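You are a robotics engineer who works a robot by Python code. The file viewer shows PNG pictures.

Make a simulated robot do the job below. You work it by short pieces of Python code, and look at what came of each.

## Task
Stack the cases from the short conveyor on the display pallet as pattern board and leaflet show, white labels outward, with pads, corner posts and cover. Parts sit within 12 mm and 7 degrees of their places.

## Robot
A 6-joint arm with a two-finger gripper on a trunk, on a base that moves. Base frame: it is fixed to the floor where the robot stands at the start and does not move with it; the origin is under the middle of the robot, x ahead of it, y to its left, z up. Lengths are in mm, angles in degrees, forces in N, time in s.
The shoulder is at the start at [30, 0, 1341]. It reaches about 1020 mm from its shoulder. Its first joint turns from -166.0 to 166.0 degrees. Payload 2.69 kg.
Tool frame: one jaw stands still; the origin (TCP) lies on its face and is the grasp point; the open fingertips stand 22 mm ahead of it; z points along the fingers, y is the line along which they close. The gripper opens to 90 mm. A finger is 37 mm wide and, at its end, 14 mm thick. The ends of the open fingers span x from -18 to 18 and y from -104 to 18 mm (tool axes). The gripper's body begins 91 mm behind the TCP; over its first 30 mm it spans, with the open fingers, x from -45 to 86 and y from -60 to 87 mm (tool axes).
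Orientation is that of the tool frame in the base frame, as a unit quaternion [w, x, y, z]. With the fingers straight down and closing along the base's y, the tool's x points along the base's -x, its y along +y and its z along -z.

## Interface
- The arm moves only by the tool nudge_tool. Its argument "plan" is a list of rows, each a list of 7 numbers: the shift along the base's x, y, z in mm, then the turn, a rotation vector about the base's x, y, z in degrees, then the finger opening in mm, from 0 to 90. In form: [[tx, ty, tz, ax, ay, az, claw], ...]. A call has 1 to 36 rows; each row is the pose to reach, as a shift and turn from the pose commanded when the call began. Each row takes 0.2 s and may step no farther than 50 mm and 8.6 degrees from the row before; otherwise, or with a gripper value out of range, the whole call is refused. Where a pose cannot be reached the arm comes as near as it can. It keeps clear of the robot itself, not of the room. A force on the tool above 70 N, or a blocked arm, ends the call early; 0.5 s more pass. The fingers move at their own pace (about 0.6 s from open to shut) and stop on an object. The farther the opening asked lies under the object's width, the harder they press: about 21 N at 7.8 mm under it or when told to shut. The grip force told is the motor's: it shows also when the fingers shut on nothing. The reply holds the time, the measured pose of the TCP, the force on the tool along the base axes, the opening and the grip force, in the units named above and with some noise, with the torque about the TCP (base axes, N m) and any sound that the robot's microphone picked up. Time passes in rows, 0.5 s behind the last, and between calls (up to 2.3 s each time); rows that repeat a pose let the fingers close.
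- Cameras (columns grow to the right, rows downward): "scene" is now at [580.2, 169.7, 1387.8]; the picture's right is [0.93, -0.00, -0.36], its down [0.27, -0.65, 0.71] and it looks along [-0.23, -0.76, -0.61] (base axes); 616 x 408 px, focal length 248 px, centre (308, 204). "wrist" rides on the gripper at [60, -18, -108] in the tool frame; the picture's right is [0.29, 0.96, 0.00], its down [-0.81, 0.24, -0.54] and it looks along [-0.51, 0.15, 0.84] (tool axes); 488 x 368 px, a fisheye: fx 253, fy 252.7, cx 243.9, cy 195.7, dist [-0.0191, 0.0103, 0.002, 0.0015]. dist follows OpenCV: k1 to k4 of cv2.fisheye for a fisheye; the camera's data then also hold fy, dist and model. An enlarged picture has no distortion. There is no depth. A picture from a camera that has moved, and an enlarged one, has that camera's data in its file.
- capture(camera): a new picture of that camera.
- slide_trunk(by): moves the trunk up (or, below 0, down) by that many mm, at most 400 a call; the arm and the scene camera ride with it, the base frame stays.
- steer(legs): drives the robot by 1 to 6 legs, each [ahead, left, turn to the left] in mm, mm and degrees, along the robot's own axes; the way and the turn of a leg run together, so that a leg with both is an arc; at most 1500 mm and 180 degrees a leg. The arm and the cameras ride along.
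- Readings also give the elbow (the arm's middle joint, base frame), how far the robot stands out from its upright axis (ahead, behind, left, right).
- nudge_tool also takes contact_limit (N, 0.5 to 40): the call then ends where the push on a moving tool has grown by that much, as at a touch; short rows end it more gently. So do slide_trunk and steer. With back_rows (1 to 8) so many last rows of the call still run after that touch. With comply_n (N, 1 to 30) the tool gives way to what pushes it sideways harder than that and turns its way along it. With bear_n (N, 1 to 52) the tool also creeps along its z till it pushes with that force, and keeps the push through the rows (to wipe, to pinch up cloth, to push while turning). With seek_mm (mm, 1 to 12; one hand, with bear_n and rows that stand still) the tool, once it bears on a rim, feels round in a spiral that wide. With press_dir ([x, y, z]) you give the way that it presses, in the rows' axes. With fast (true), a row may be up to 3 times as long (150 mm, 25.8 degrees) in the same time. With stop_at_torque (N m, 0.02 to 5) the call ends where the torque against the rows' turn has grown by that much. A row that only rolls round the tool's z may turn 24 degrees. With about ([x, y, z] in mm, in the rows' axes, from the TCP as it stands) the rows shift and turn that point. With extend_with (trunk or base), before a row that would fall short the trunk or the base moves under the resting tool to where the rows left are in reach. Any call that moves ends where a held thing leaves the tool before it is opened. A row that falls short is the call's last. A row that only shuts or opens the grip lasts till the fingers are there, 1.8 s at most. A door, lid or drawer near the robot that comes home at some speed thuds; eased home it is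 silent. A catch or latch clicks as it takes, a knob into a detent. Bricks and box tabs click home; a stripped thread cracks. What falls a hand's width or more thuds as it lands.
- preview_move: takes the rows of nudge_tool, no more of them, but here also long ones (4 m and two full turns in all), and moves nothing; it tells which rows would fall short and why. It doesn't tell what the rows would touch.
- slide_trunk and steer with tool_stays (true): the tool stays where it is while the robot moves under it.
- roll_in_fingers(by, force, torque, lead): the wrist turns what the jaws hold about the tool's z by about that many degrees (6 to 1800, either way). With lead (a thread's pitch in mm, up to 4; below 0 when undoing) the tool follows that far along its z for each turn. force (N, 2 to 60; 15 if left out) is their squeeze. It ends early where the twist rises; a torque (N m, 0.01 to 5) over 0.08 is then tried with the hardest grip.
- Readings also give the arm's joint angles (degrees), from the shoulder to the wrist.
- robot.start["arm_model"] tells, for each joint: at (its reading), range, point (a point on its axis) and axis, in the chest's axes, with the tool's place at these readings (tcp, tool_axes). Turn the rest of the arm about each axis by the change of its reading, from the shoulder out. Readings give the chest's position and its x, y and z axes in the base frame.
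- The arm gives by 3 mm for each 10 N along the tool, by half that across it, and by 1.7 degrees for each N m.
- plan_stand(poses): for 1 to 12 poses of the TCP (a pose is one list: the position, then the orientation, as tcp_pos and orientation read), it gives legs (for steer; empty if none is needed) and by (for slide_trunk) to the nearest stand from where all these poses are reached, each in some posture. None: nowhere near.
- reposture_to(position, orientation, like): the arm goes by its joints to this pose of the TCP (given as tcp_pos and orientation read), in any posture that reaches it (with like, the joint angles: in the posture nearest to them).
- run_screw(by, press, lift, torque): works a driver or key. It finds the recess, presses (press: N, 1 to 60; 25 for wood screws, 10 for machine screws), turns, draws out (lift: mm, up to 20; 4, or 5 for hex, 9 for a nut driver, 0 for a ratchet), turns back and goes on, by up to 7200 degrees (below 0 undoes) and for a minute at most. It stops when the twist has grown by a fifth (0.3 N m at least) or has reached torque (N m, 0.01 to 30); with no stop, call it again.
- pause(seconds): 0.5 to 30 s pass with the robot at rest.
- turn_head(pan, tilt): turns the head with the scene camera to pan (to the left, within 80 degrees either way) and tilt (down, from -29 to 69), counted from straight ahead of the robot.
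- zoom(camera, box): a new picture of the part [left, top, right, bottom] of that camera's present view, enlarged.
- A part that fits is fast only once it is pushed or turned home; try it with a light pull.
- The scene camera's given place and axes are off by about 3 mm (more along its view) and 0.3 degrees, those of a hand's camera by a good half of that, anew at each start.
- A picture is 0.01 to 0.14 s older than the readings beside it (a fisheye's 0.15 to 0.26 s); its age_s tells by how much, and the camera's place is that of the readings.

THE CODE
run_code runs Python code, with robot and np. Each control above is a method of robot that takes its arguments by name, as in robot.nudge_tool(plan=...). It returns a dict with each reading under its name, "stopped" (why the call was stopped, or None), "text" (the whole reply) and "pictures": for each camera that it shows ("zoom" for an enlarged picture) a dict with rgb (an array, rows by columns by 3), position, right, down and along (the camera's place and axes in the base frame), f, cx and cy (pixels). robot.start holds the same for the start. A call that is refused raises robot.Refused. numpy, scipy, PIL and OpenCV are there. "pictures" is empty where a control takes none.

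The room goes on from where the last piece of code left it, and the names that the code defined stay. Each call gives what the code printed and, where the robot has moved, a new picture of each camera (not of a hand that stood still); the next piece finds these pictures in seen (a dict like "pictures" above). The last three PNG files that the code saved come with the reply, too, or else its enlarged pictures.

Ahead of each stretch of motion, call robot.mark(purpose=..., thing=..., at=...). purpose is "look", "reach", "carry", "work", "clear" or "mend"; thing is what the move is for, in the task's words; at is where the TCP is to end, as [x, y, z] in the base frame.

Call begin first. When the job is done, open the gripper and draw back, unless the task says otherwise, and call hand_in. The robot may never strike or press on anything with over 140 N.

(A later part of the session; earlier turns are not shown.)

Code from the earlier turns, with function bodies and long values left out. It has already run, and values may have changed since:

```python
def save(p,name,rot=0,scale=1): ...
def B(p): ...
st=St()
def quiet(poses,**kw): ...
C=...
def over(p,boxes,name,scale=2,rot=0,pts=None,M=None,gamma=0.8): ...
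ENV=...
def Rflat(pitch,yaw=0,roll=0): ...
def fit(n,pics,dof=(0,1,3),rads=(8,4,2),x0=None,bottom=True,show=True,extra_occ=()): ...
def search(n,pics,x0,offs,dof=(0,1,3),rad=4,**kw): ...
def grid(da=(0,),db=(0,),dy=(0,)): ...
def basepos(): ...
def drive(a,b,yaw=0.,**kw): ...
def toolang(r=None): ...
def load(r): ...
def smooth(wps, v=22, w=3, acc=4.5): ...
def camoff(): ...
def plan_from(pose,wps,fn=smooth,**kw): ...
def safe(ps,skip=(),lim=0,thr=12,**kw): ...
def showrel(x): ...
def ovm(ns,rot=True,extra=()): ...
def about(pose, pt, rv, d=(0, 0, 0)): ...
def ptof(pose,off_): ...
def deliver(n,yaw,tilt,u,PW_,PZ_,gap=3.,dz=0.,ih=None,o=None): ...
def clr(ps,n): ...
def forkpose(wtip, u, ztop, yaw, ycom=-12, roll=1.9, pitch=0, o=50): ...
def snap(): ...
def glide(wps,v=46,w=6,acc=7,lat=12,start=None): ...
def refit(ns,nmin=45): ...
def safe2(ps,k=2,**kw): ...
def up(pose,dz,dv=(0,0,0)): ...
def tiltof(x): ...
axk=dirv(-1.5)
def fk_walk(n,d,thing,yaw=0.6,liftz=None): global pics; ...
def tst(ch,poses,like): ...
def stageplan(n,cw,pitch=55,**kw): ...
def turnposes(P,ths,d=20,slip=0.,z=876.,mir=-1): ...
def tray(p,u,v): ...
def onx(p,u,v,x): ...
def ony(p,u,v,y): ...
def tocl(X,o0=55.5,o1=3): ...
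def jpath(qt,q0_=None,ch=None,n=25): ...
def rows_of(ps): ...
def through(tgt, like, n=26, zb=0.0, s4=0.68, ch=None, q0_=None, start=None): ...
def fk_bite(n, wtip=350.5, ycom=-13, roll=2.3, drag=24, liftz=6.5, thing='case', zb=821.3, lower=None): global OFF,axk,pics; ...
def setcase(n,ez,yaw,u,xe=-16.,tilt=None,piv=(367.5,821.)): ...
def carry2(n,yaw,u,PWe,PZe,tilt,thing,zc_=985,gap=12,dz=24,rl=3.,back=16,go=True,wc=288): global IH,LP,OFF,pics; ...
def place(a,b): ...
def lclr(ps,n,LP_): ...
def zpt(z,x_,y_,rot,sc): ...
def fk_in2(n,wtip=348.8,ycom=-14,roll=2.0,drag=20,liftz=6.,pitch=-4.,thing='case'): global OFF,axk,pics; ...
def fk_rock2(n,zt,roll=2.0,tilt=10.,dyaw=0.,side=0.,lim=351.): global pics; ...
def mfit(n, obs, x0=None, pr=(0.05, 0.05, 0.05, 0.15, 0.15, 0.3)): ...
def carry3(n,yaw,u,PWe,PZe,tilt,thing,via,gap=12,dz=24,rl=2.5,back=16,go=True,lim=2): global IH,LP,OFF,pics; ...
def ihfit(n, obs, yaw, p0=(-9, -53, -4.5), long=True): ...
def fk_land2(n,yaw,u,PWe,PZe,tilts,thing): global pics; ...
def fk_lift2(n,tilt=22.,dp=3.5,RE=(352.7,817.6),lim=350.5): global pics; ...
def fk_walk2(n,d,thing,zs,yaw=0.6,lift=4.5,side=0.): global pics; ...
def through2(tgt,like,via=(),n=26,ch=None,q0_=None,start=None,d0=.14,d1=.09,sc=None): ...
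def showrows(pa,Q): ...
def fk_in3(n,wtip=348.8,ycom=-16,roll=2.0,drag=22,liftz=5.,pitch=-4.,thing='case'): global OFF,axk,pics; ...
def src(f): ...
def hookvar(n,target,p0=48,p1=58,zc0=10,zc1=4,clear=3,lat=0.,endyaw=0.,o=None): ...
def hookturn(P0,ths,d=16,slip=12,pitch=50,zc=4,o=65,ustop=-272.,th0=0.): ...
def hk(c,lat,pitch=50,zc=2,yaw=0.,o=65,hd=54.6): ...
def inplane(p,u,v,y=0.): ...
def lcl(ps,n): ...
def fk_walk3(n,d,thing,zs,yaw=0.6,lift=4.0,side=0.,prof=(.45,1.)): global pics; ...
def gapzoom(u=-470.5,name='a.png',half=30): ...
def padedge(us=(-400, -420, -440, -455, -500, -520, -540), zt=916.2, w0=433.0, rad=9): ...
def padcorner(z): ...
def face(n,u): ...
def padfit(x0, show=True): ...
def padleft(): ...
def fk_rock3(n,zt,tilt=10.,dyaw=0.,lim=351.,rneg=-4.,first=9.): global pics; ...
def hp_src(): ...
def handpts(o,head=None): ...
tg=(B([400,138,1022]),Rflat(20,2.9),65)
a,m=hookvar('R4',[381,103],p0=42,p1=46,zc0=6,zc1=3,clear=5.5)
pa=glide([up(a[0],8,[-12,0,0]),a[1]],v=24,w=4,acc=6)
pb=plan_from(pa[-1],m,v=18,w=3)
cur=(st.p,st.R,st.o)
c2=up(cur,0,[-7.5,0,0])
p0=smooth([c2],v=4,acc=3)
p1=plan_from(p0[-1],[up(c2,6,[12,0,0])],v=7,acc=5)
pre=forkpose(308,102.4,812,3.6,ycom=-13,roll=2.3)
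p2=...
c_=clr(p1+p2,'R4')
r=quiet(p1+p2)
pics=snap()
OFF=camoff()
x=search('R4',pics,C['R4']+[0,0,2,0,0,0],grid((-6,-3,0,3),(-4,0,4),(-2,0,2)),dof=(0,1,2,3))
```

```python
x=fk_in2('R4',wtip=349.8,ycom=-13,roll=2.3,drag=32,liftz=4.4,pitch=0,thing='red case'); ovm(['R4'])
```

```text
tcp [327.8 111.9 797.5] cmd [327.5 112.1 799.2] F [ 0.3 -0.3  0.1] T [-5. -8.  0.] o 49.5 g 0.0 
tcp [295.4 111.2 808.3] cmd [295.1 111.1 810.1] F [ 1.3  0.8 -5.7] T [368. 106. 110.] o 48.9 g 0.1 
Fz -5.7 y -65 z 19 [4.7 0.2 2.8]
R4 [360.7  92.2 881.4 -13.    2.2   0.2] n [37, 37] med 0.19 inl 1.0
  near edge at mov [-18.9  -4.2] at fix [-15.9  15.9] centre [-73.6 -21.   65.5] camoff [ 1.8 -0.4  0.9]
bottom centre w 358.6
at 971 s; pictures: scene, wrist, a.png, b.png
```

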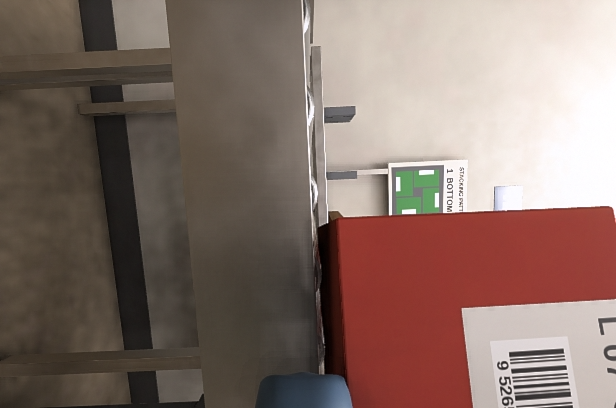

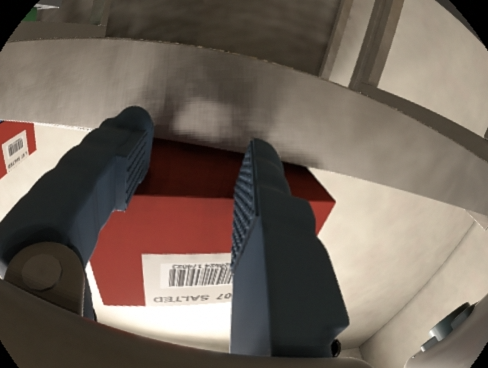

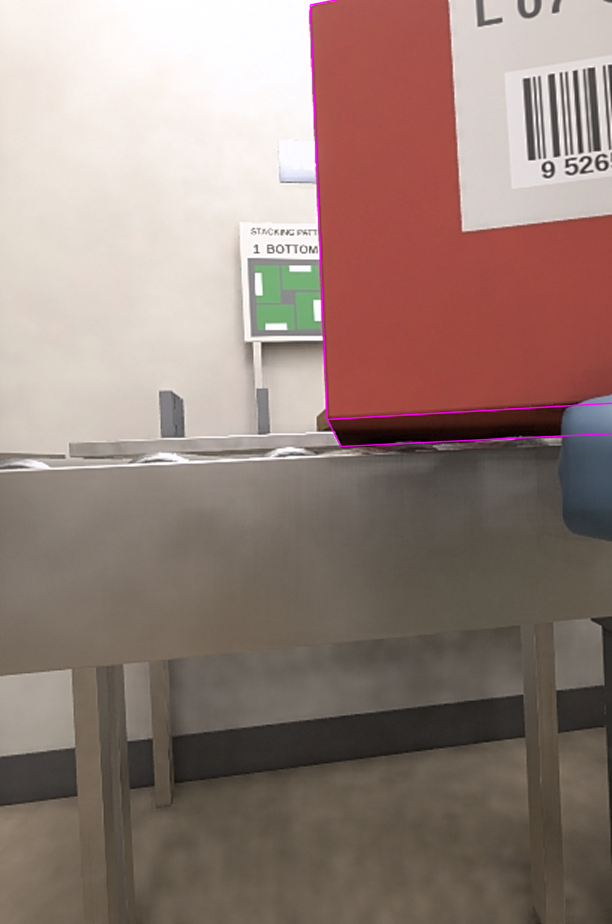

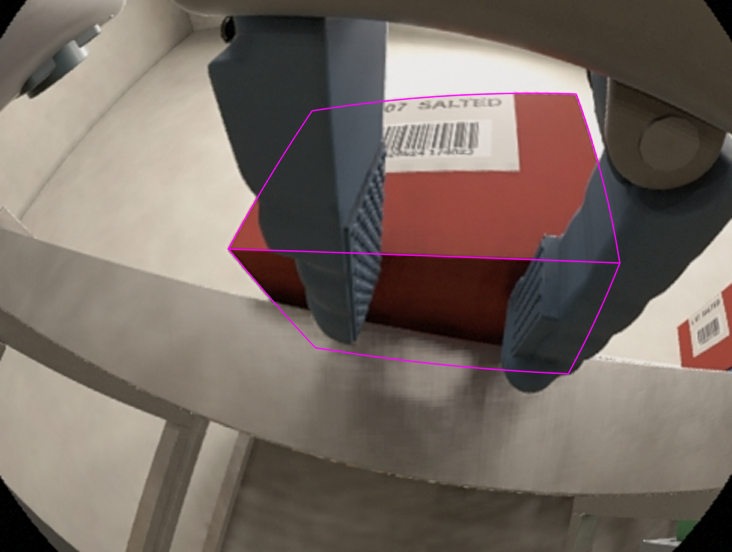

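```python
cur=(st.p,st.R,st.o); pc=smooth([up(cur,0,axk*27)],v=8,acc=3)
robot.mark(purpose='mend',thing='square the red case at the rail',at=list(map(float,pc[-1][0]))); r=quiet(pc); print(load(r),toolang())
pics=snap(); x0=C['R4']+[14,7,0,10,0,0]; x=search('R4',pics,x0,grid(range(-6,7,3),(-4,0,4),(-6,-3,0,3,6)),dof=(0,1,2,3,4,5)); showrel(x); print('cw',x[0]+58*np.sin(np.radians(tiltof(x)))); ovm(['R4'])
```

```text
tcp [321.8 110.9 807.1] cmd [322.  111.9 810.1] F [ 0.1 -0.4 -6.4] T [288.  75. -20.] o 49.8 g 1.5 
Fz -6.4 y -45 z 12 [4.6 0.2 2.7]
R4 [384.   95.6 881.1  -7.9   1.7   0.1] n [28, 28] med 0.11 inl 1.0
  near edge at mov [-19.   -3.4] at fix [-16.1  10.7] centre [-73.9 -17.6  62.2] camoff [1.7 0.3 1.9]
cw 382.3373635405856
at 973 s; pictures: scene, wrist, a.png, b.png
```

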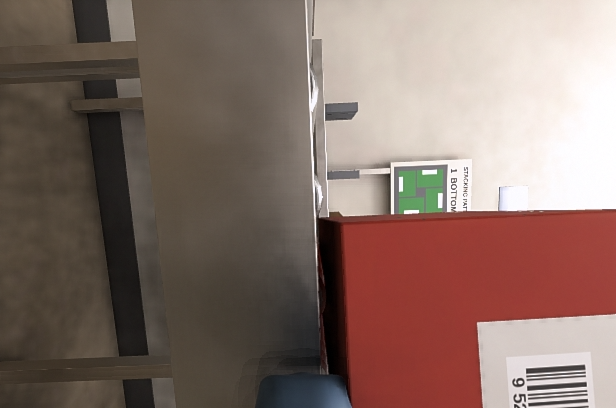

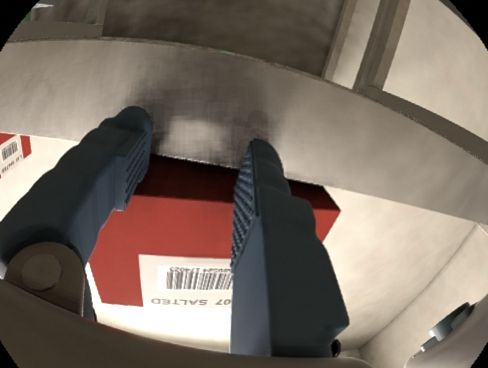

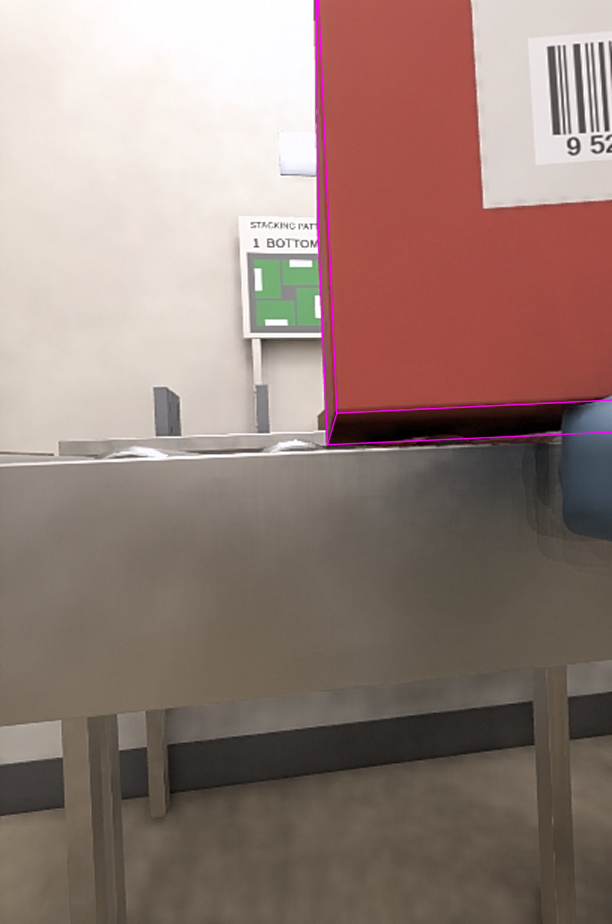

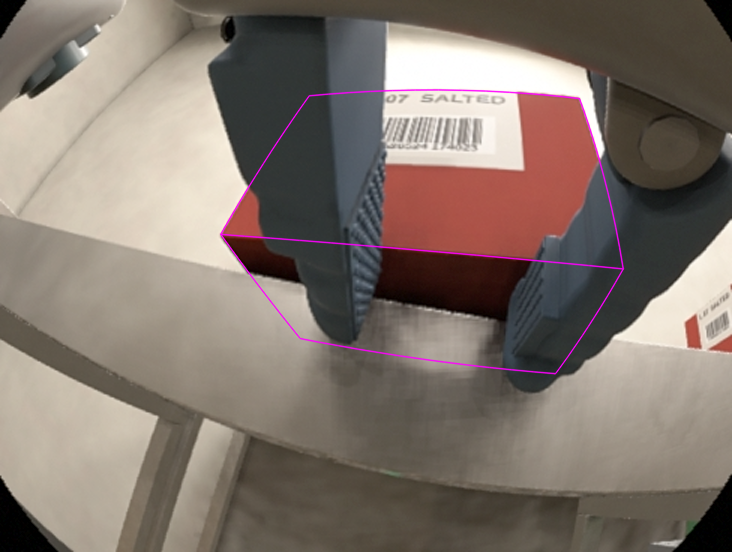

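```python
cur=(st.p,st.R,st.o); w0=about(cur,ptof(cur,[-15.4,7,18]),axk*2.0); pc=smooth([w0,up(w0,0,-axk*10.5)],v=6,w=1.5,acc=3)
r=quiet(pc); print(load(r),toolang())
pics=snap(); x0=C['R4']+[-7,1,0,3,0,0]; x=search('R4',pics,x0,grid(range(-3,4,3),(-2,0,2),(-3,0,3)),dof=(0,1,2,3,4,5)); showrel(x); print('cw',x[0]+58*np.sin(np.radians(tiltof(x)))); ovm(['R4'])
```

```text
tcp [312.5 112.4 806.7] cmd [311.5 112.2 809.8] F [ 1.6 -0.5 -6.3] T [-63. 160. -40.] o 49.8 g 0.0 
Fz -6.3 y 10 z 25 [4.3 0.2 4.2]
R4 [377.9  96.4 881.9  -5.4   1.4  -0.1] n [62, 34] med 0.14 inl 0.99
  near edge at mov [-20.7   3.4] at fix [-15.9  14.4] centre [-74.6 -14.9  66.6] camoff [1.6 0.6 1.2]
cw 376.5088707155518
at 974 s; pictures: scene, wrist, a.png, b.png
```

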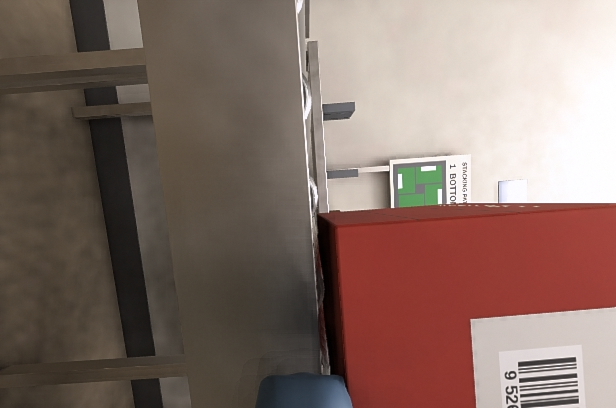

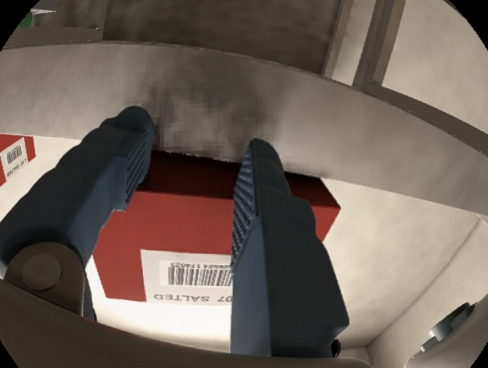

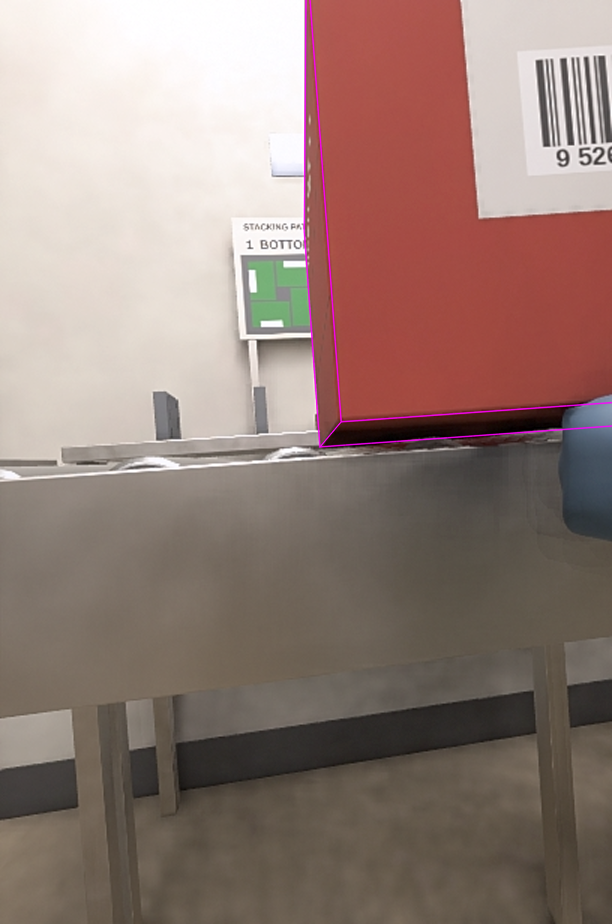

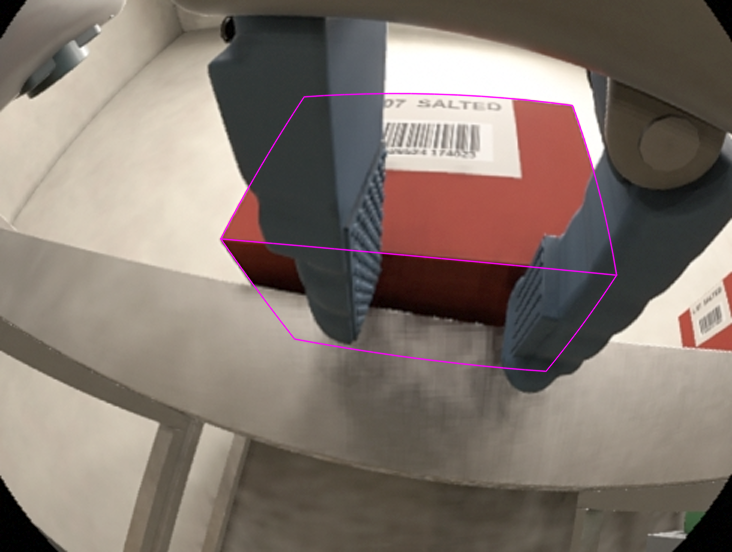

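```python
C['R4'][3]=0.
x=fk_bite('R4',wtip=350.3,ycom=-11,roll=3.7,drag=31,liftz=3.8,zb=821.6,thing='red case'); ovm(['R4'])
```

```text
tcp [295.8 105.5 806. ] cmd [296.3 105.7 810.1] F [ 1.4 -0.2 -6.2] T [-32. 152. -10.] o 49.8 g 0.2 
Fz -6.2 y 5 z 25 [3.  0.2 3.6]
R4 [359.   96.6 880.8   1.    1.7   0. ] n [63, 41] med 0.15 inl 1.0
  near edge at mov [-20.2   5.6] at fix [-16.1   7.9] centre [-73.8  -6.4  63.5] camoff [1.4 1.3 2.5]
bottom centre w 357.2
at 978 s; pictures: scene, wrist, a.png, b.png
```

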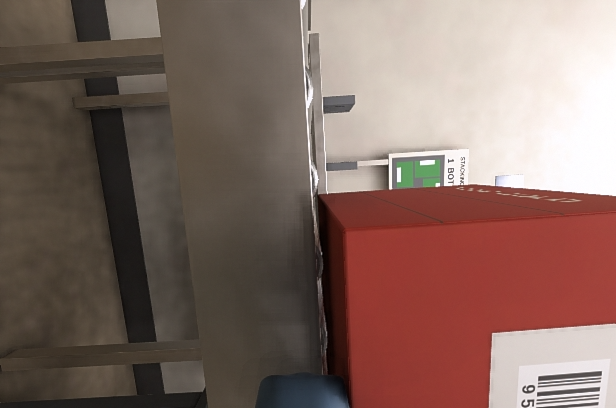

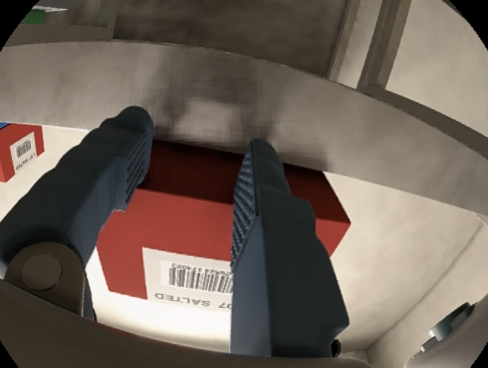

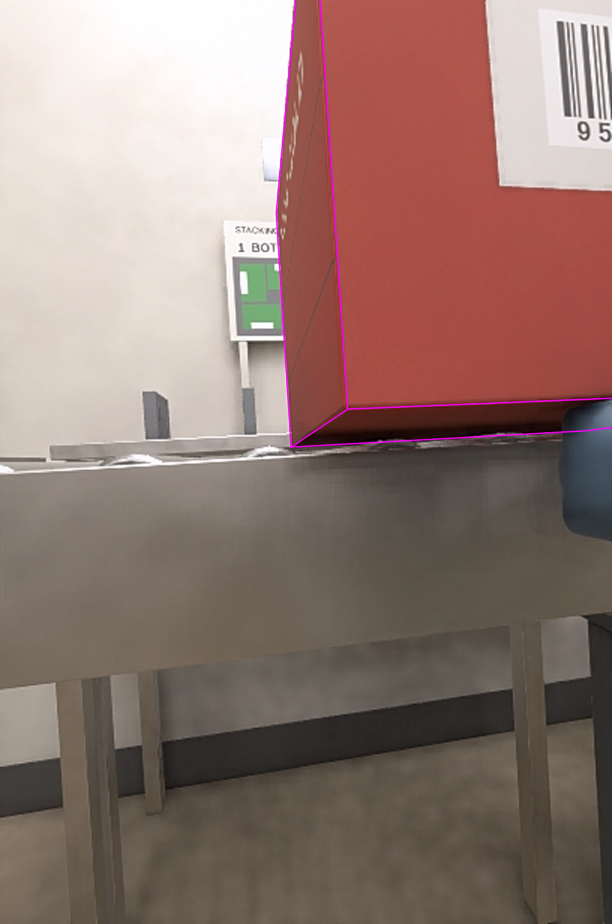

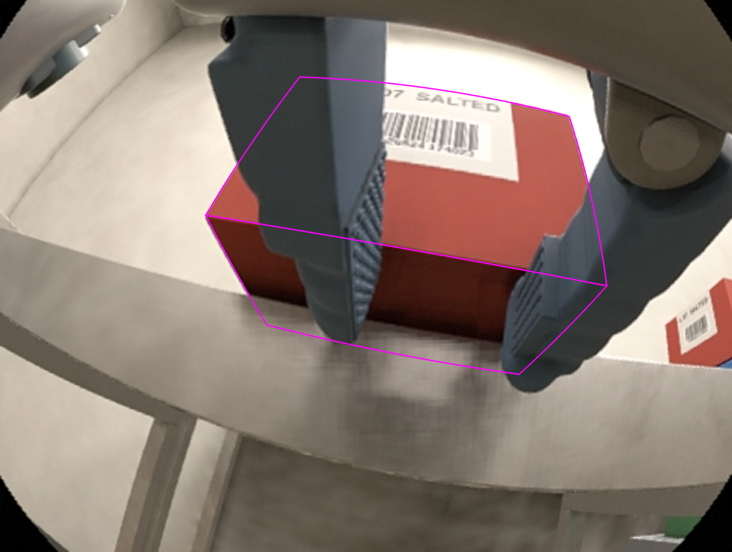

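```python
cur=(st.p,st.R,st.o); r=quiet(smooth([up(cur,0,-axk*4.5)],v=4,acc=3))
pics=snap(); x=search('R4',pics,C['R4']-[4,0,0,0,0,0],grid((-2,0,2),(0,),(-1,1)),dof=(0,1,2,3,4,5)); showrel(x)
x=fk_rock2('R4',-22,roll=2.9,dyaw=0.,side=8.); x=fit('R4',pics,dof=(0,1,2,3,4,5),rads=(8,4,2)); showrel(x); print(tiltof(x)); ovm(['R4'])
```

```text
tcp [292.7 105.6 808. ] cmd [291.8 105.7 810.1] F [ 1.8 -1.1 -6.3] T [-57. 133.  10.] o 49.8 g 0.1 
R4 [356.6  97.8 881.4   1.8   2.5   0. ] n [68, 37] med 0.11 inl 1.0
  near edge at mov [-20.4   7.6] at fix [-16.3   9. ] centre [-73.2  -6.2  65.6] camoff [1.3 0.5 1.3]
adv 31.0 lead 350.4
tcp [322.5 114.6 795.2] cmd [324.8 113.5 796.9] F [-1.1  0.3 -3.9] T [  -4. -117.   30.] o 49.8 g 0.1 
Fz -3.9 y 1 z -30 [ 3.  -5.2  2.6]
edge [-22.25, -19.75] expected -22.0
N [301.7 118.2 811.5] tilt 8.2 [348.1  97.8 877.    1.8  -8.2  -0. ]
  near edge at mov [-19.1 -19.8] at fix [-16.  -18.4] centre [-77.9 -13.   32.7] camoff [ 2.9  0.5 -0.1]
R4 [346.1  97.7 877.    0.9  -9.2   0. ] n [32, 32] med 0.13 inl 0.96
  near edge at mov [-18.4 -21.2] at fix [-15.3 -18.9] centre [-78.2 -13.   30.7] camoff [ 2.9  0.5 -0.1]
9.247578597996078
at 981 s; pictures: scene, wrist, a.png, b.png
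```

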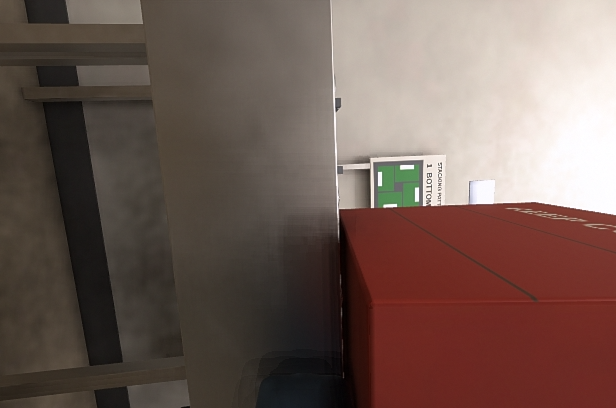

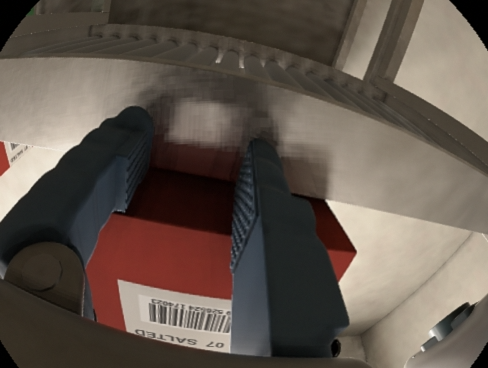

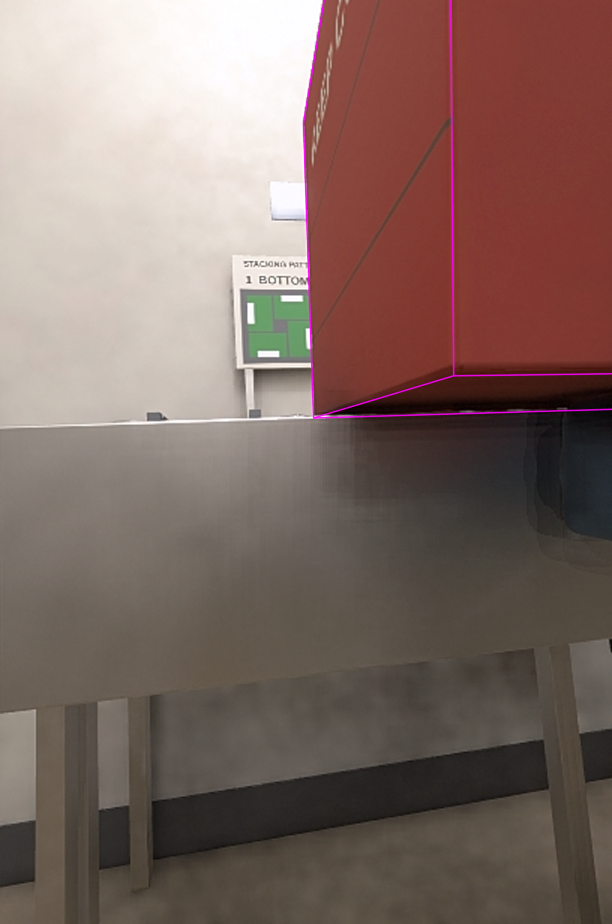

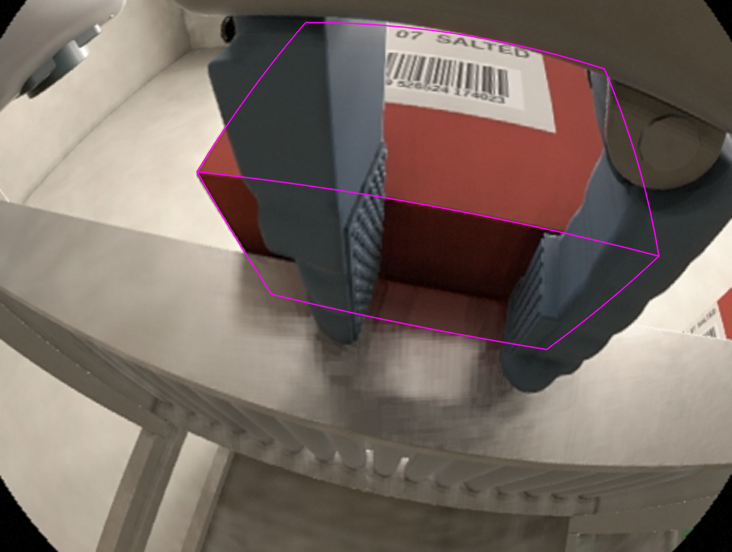

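```python
robot.mark(purpose='carry',thing='red case',at=list(map(float,B([400,-430,905]))))
x=fk_lift2('R4',tilt=20.5); x=fit('R4',pics,dof=(0,1,2,3,4,5),rads=(8,4,2)); showrel(x); print(tiltof(x)); ovm(['R4'])
```

```text
shift [ -5.7   0.  -14.5]
rows 13 ikerr 0.0 jmargin 5 minJ5 89 maxdq 3 qend [ -42.   66.    0.  108.   36. -110.   -2.] near {}
tcp [310.5 113.9 803.9] cmd [311.7 113.5 807.1] F [  0.3   0.3 -10.7] T [161.  -9. -40.] o 49.8 g 0.1 
Fz -10.7 y -15 z -1 [  3.1 -25.    1.9]
edge [-25.644101948374455, -23.144101948374455]
N [281.8 118.  809.2] tilt 24.8 [307.3  97.7 885.    0.9 -24.8  -0. ]
  near edge at mov [-19.3 -24.1] at fix [-16.  -21.8] centre [-75.1 -12.6  32.2] camoff [2.8 0.5 3.3]
R4 [307.1  97.5 884.5   0.6 -24.9   0.7] n [44, 43] med 0.16 inl 1.0
  near edge at mov [-18.3 -24.5] at fix [-15.7 -22. ] centre [-74.8 -12.7  31.8] camoff [2.8 0.5 3.3]
24.93325676569425
at 984 s; pictures: scene, wrist, a.png, b.png
```

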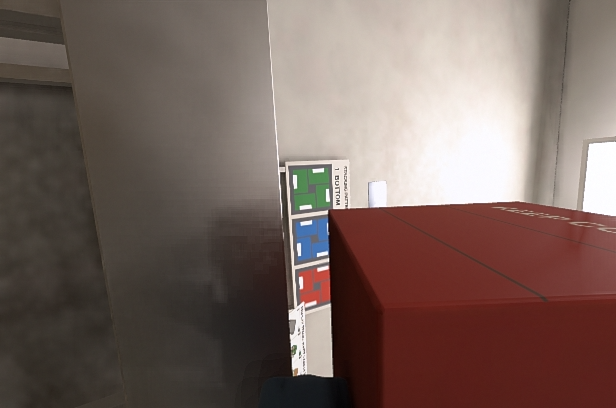

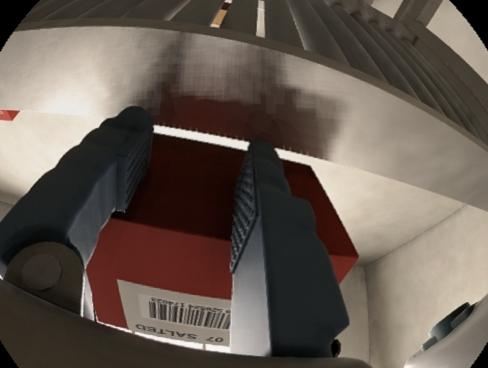

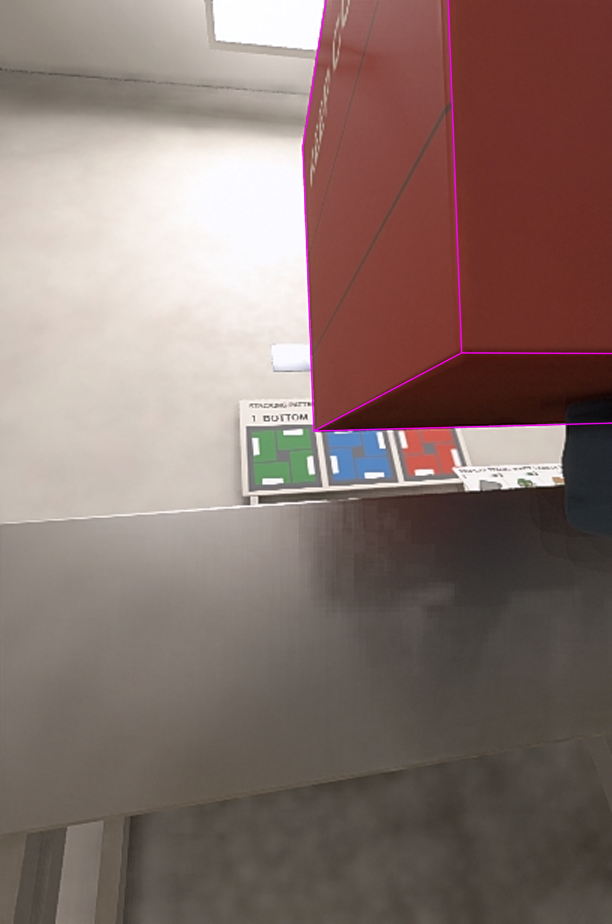

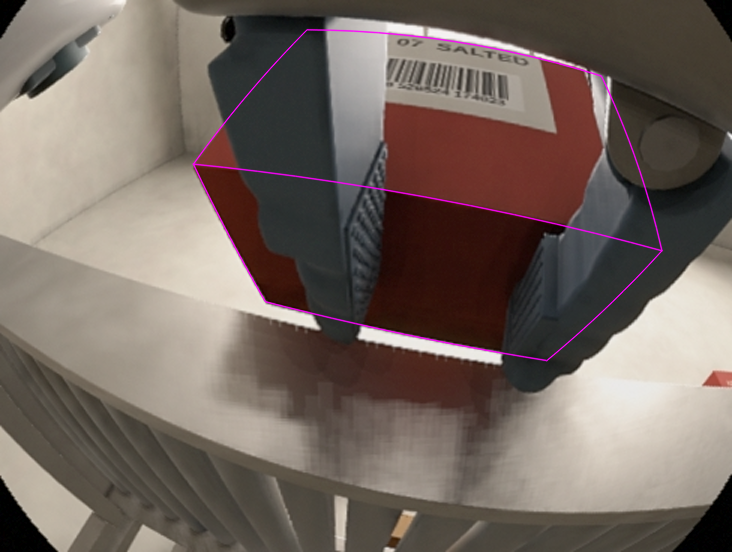

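```python
via=[(318,85,900),(352,-40,945),(368,-200,958),(362,-360,952),(362,4,938)]
pa=carry3('R4',0.6,-439.5,437.5,916.5,22,'red case',via,gap=20,go=False,back=2)
for k in ['conv','stopA','B4','pad2','R3']: print(k,clr(pa,k)); print('  load',lcl(pa,k))
```

```text
[ 391.5 -424.   905.8]
rows 23 ikerr 0.0 jmargin 5 minJ5 98 maxdq 6 qend [ 28.  52.   0. 111. -30. -98.  10.] near {'conv': (11.5, 'mov', 0), 'B2': (10.0, 'mov', 22), 'B4': (9.4, 'fix', 22), 'R3': (4.7, 'load', 20)}
conv [14, 15, 21, 41, 62, 76, 74, 63, 55, 50, 47, 45, 44, 50, 53, 73, 87, 85, 83, 71, 56, 47, 44]
  load [29.7, 38.4, 54.4, 76.8, 100.2, 112.7, 121.0, 128.2, 133.6, 137.7, 141.2, 143.5, 145.7, 146.8, 147.2, 147.0, 147.7, 151.0, 152.4, 145.3, 133.2, 125.5, 122.8]
stopA [325, 324, 321, 316, 306, 289, 262, 226, 187, 148, 108, 72, 38, 39, 42, 64, 65, 62, 60, 50, 37, 32, 30]
  load [291.9, 290.6, 288.5, 285.1, 278.4, 264.9, 239.9, 208.3, 175.7, 146.9, 126.5, 118.4, 120.4, 121.5, 121.9, 121.7, 122.2, 126.1, 128.4, 122.3, 111.3, 104.2, 101.7]
B4 [422, 421, 418, 412, 399, 379, 348, 308, 265, 221, 178, 136, 95, 62, 47, 48, 48, 49, 46, 34, 22, 15, 12]
  load [379.8, 378.3, 375.2, 368.3, 356.0, 337.5, 309.5, 273.6, 234.6, 194.7, 155.4, 119.2, 89.7, 76.7, 76.9, 76.6, 75.9, 75.8, 70.8, 58.1, 40.0, 28.8, 25.1]
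pad2 [438, 435, 430, 421, 407, 386, 355, 315, 271, 228, 185, 143, 103, 70, 54, 54, 53, 54, 50, 39, 28, 26, 24]
  load [389.1, 386.5, 381.8, 374.1, 361.3, 342.5, 314.0, 277.5, 237.9, 198.4, 160.5, 124.3, 94.3, 79.8, 79.1, 77.9, 75.4, 71.2, 65.5, 56.2, 39.3, 28.8, 25.3]
R3 [593, 591, 586, 577, 563, 543, 512, 472, 428, 384, 340, 296, 252, 209, 167, 130, 101, 83, 69, 57, 51, 48, 48]
  load [548.1, 546.4, 542.3, 534.6, 521.6, 501.2, 470.6, 431.2, 387.9, 344.1, 300.1, 255.9, 211.5, 167.4, 123.6, 84.4, 52.3, 28.1, 12.0, 5.6, 3.7, 5.6, 6.6]
at 984 s; pictures: none, as the robot has not moved
```

```python
via=[(318,85,900),(352,-40,945),(368,-200,958),(362,-355,952),(362,8,938)]
x=carry3('R4',0.6,-437.5,437.5,916.5,22,'red case',via,gap=20,back=2,rl=1.5); print(tiltof(x),OFF)
for n in ['B4','R3']:
    old=C[n].copy(); fit(n,pics,dof=(0,1,2,3),rads=(6,3,2)); C[n]=old
ovm(['R4','R3','B4'],extra=[ENV['pad2']])
```

```text
[ 391.5 -422.   905.8]
rows 20 ikerr 0.0 jmargin 8 minJ5 98 maxdq 6 qend [ 28.  52.   0. 112. -30. -98.  10.] near {'B2': (10.1, 'mov', 19), 'B4': (9.4, 'fix', 19), 'R3': (8.7, 'load', 17)}
tcp [ 390.8 -424.3  904. ] cmd [ 391.5 -422.   905.8] F [ -0.5  -0.5 -10.9] T [178. -20.  40.] o 49.8 g 0.9 
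Fz -10.9 y -16 z -2 [  3.2 -22.    1.8]
R4 [ 391.6 -440.3  983.7   -0.5  -21.9    1. ] n [46, 43] med 0.15 inl 1.0
  near edge at mov [-18.4 -25.9] at fix [-15.9 -22.3] centre [-74.8 -13.5  31.3] camoff [1.7 2.3 2.6]
21.88308580452357 [1.7 2.3 2.6]
B4 [ 512.6 -414.6  853.6  -89.2    0.     0. ] n [53, 25] med 0.24 inl 0.98
R3 [ 516.2 -584.5  977.2   89.1    0.     0. ] n [3, 11] med 0.03 inl 1.0
at 989 s; pictures: scene, wrist, a.png, b.png
```

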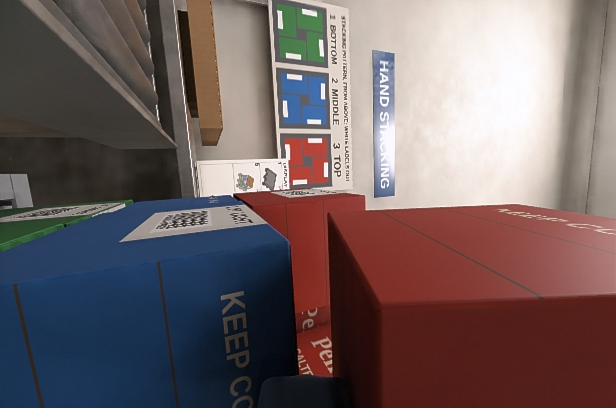

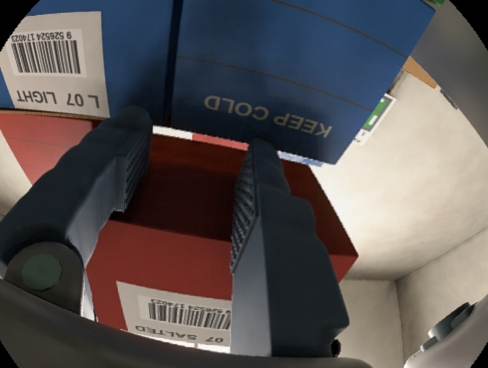

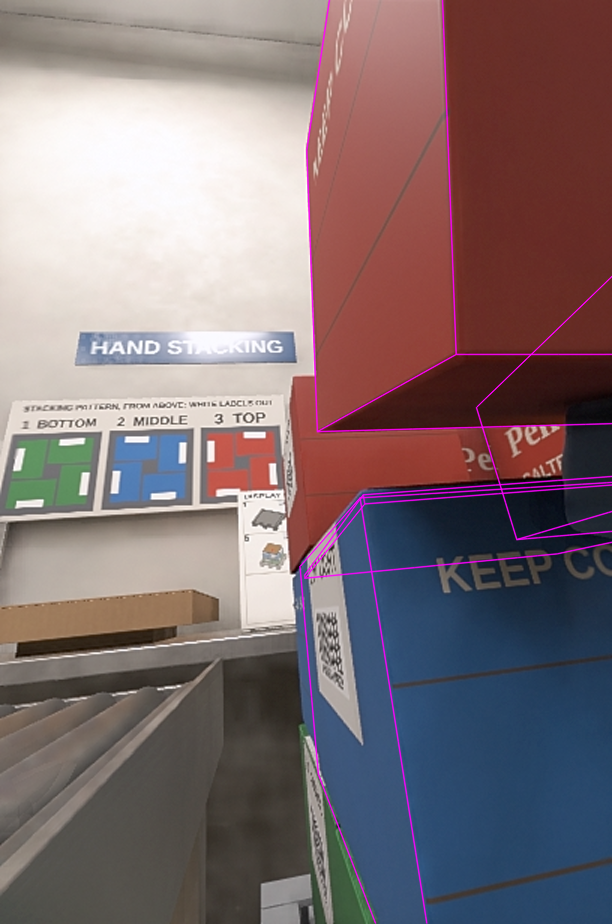

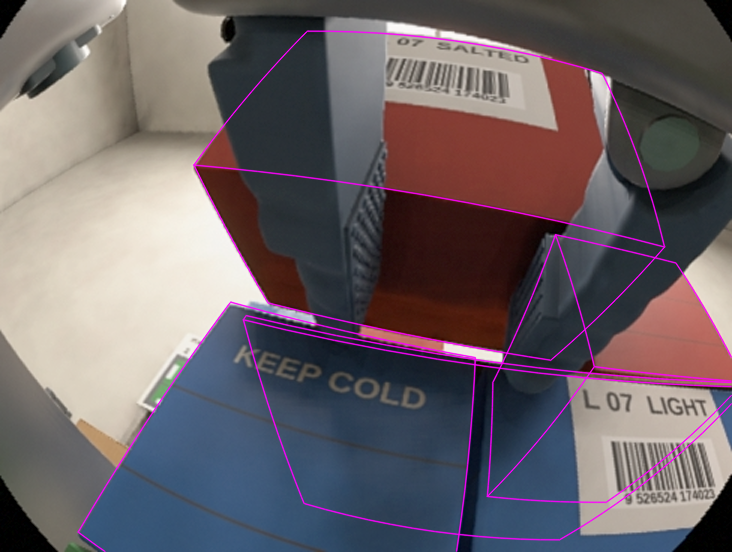

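```python
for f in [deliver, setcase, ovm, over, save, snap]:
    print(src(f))
print(C)
pics=snap()
ovm(['R4','R1','R3','R2'])
```

```text
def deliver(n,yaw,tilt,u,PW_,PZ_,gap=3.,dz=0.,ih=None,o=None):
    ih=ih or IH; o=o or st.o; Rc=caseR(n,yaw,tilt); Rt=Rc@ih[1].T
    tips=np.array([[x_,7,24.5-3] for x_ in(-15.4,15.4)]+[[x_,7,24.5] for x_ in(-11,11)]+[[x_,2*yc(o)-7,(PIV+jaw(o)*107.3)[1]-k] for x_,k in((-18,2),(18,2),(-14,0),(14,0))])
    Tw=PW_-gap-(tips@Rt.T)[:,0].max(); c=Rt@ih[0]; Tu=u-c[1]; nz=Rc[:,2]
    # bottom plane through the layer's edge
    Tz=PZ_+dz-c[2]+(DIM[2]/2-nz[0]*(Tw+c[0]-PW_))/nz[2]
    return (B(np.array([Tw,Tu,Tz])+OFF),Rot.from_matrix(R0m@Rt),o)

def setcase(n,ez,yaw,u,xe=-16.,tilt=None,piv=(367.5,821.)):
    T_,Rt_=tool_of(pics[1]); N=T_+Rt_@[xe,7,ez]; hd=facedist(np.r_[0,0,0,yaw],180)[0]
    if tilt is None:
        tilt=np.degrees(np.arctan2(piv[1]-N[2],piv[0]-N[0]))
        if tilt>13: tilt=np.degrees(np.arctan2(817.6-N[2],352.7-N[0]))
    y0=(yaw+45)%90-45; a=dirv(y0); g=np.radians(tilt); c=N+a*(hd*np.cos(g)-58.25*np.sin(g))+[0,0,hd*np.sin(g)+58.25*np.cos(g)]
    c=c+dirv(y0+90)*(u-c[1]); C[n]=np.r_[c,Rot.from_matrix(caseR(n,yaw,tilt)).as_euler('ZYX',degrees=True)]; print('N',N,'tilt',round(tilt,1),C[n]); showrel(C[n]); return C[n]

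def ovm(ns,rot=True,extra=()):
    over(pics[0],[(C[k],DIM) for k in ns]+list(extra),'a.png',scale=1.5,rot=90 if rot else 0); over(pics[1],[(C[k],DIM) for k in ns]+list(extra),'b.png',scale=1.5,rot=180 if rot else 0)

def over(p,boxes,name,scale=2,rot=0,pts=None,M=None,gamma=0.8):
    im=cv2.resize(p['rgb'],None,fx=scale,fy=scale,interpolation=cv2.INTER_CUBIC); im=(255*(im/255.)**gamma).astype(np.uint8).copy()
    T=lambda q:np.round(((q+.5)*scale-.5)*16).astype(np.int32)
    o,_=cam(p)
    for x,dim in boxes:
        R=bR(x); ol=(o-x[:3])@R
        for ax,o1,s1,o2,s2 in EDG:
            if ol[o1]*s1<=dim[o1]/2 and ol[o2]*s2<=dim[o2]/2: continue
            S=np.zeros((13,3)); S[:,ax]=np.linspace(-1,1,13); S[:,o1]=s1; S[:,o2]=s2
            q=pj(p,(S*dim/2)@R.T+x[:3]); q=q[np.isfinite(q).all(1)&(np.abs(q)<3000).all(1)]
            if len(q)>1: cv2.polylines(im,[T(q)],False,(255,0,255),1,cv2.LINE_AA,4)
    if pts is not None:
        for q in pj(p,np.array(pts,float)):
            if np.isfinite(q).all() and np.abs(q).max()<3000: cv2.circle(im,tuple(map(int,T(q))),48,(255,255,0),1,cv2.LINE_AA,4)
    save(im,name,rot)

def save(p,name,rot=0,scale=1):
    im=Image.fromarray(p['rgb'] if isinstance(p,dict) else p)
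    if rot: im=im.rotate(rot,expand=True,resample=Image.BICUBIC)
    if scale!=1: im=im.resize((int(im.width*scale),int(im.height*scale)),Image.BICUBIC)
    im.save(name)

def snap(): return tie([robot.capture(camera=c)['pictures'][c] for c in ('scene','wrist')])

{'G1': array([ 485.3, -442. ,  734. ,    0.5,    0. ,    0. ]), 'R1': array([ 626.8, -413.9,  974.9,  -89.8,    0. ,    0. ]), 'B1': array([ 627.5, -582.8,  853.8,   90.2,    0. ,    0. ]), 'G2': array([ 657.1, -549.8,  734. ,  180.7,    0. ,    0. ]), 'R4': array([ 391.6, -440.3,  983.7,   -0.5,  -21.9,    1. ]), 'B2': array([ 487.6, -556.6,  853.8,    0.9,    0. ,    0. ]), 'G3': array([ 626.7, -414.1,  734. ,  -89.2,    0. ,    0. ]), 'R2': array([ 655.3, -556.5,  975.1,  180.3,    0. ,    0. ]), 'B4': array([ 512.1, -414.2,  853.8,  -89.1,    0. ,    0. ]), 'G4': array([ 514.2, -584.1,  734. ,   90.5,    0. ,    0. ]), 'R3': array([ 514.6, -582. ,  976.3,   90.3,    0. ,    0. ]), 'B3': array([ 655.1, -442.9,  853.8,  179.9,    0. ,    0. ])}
at 989 s; pictures: a.png, b.png
```

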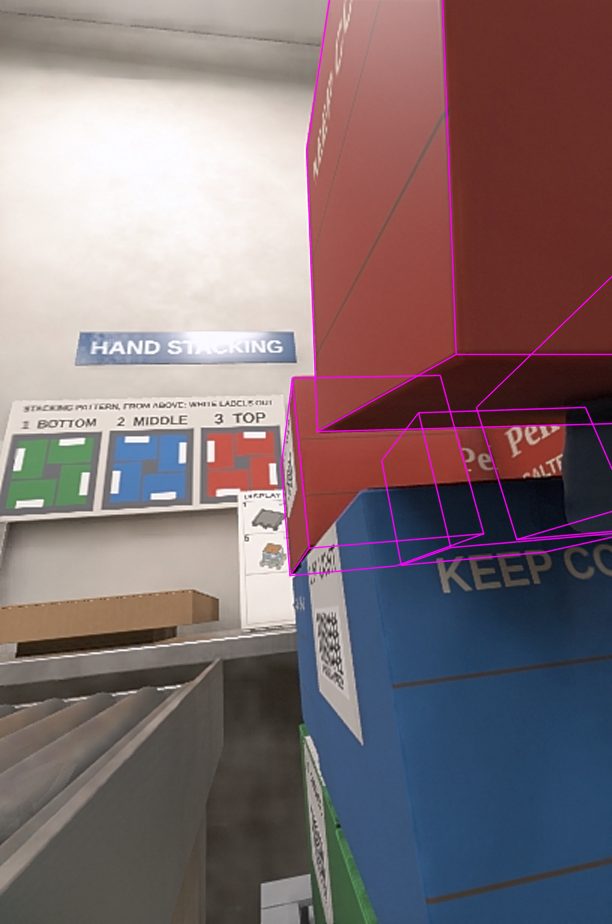

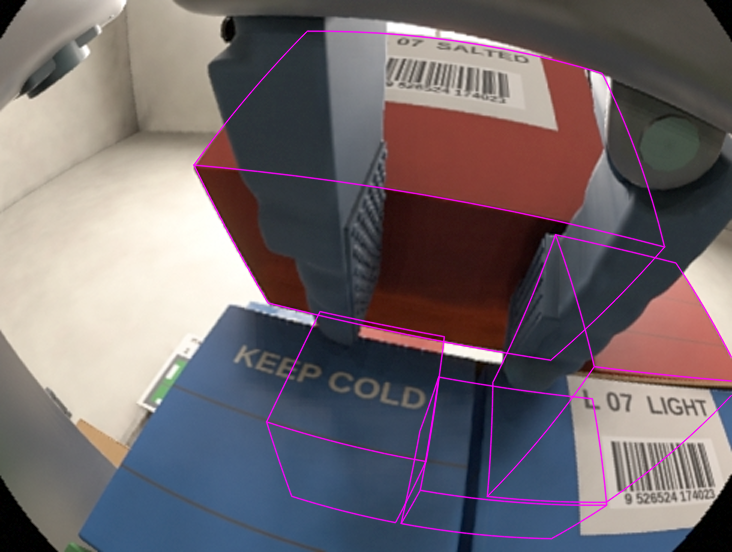

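```python
OFF=np.array([2,2.3,2.3])
x=fk_land2('R4',0.6,-440.,437.5,916.5,[(21,11.5,6),(17,11,-.5),(12,11,-2),(6,11,-2),(0,11,-2)],'red case')
ovm(['R4','R3','B4'])
```

```text
rows 14 ikerr 0.0 jmargin 17 minJ5 71 maxdq 3 qend [ 28.  41.   0. 115. -36. -71.  16.] near {'B2': (1.9, 'mov', 4), 'B4': (1.9, 'fix', 5)}
tcp [ 402.5 -425.2  900.7] cmd [ 403.5 -423.4  900.8] F [-5.4  0.8 -1.7] T [   9. -114.  -40.] o 49.7 g 0.0 
Fz -1.7 y -6 z -67 [ 4.  -0.6  2.5]
edge [-33.59423214680288, -29.59423214680288]
N [ 371.8 -421.2  916.5] tilt 0.4 [ 426.2 -440.   975.1    0.6   -0.4    0. ]
  near edge at mov [-18.9 -31.2] at fix [-16.  -27.5] centre [-75.  -12.8  26. ] camoff [3.6 2.2 0.2]
at 992 s; pictures: scene, wrist, a.png, b.png
```

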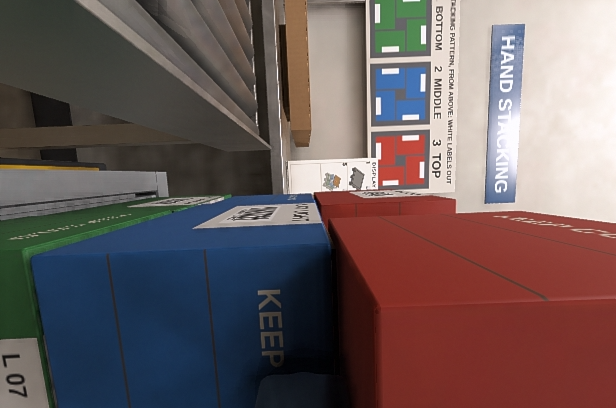

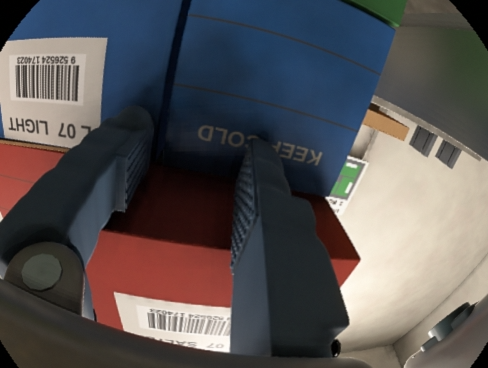

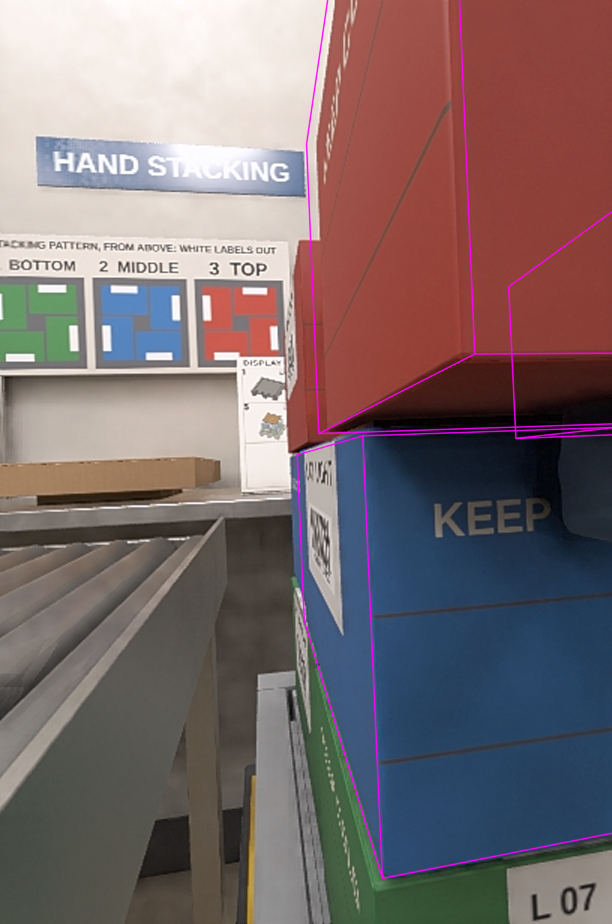

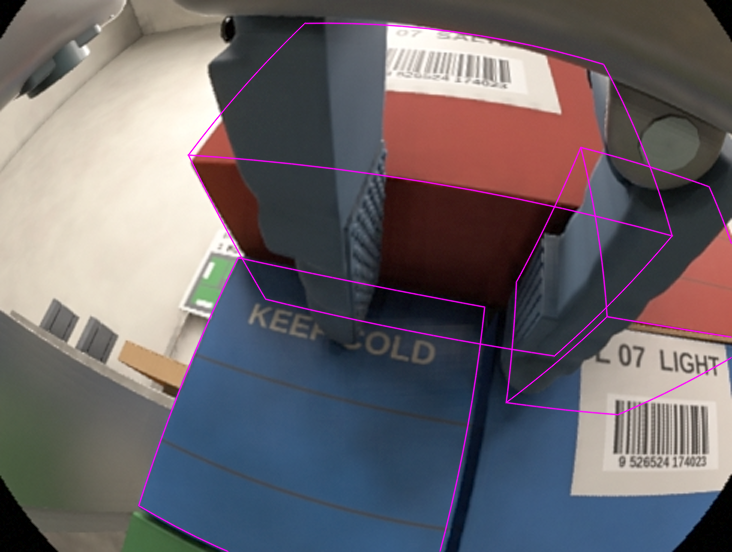

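```python
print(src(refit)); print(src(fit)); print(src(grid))
x=refit('R4') if True else None
ovm(['R4','R3','B4'])
```

```text
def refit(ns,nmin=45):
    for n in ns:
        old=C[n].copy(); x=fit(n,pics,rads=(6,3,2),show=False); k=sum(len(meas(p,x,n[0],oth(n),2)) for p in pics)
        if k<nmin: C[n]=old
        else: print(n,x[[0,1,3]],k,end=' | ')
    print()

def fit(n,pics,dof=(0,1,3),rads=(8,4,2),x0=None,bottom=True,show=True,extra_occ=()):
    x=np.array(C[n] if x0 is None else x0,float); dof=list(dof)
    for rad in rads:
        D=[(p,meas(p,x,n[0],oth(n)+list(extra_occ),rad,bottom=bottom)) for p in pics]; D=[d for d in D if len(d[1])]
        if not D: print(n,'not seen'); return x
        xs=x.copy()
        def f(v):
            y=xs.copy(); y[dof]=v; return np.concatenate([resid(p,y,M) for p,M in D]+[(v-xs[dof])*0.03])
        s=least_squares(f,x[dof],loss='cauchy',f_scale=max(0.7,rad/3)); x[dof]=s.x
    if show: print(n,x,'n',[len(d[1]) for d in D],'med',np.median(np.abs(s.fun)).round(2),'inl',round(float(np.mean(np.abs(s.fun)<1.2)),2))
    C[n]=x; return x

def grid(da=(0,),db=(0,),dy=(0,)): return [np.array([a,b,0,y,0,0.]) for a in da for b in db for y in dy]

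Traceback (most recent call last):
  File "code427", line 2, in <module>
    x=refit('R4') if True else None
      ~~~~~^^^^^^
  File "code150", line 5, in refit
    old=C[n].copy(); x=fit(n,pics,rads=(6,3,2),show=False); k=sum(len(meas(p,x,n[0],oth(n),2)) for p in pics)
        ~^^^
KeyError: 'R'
at 992 s; pictures: none, as the robot has not moved
```

```python
x0=C['R4'].copy()
for dy in (0,-2,-4):
    xx=x0.copy(); xx[3]+=dy; xx[0]-=2*(dy<0)
    fit('R4',pics,dof=(0,1,2,3,4),rads=(10,6,3,2),x0=xx)
showrel(C['R4'])
ovm(['R4','R3','B4'])
```

```text
R4 [ 424.9 -442.   975.9   -1.6   -1.5    0. ] n [39, 26] med 0.16 inl 1.0
R4 [ 424.9 -442.1  975.9   -1.6   -1.5    0. ] n [39, 25] med 0.15 inl 1.0
R4 [ 425.1 -442.1  976.    -1.6   -1.4    0. ] n [41, 22] med 0.13 inl 1.0
  near edge at mov [-18.8 -32.9] at fix [-15.9 -26.8] centre [-75.9 -14.8  24.8] camoff [3.6 2.2 0.2]
at 992 s; pictures: a.png, b.png
```

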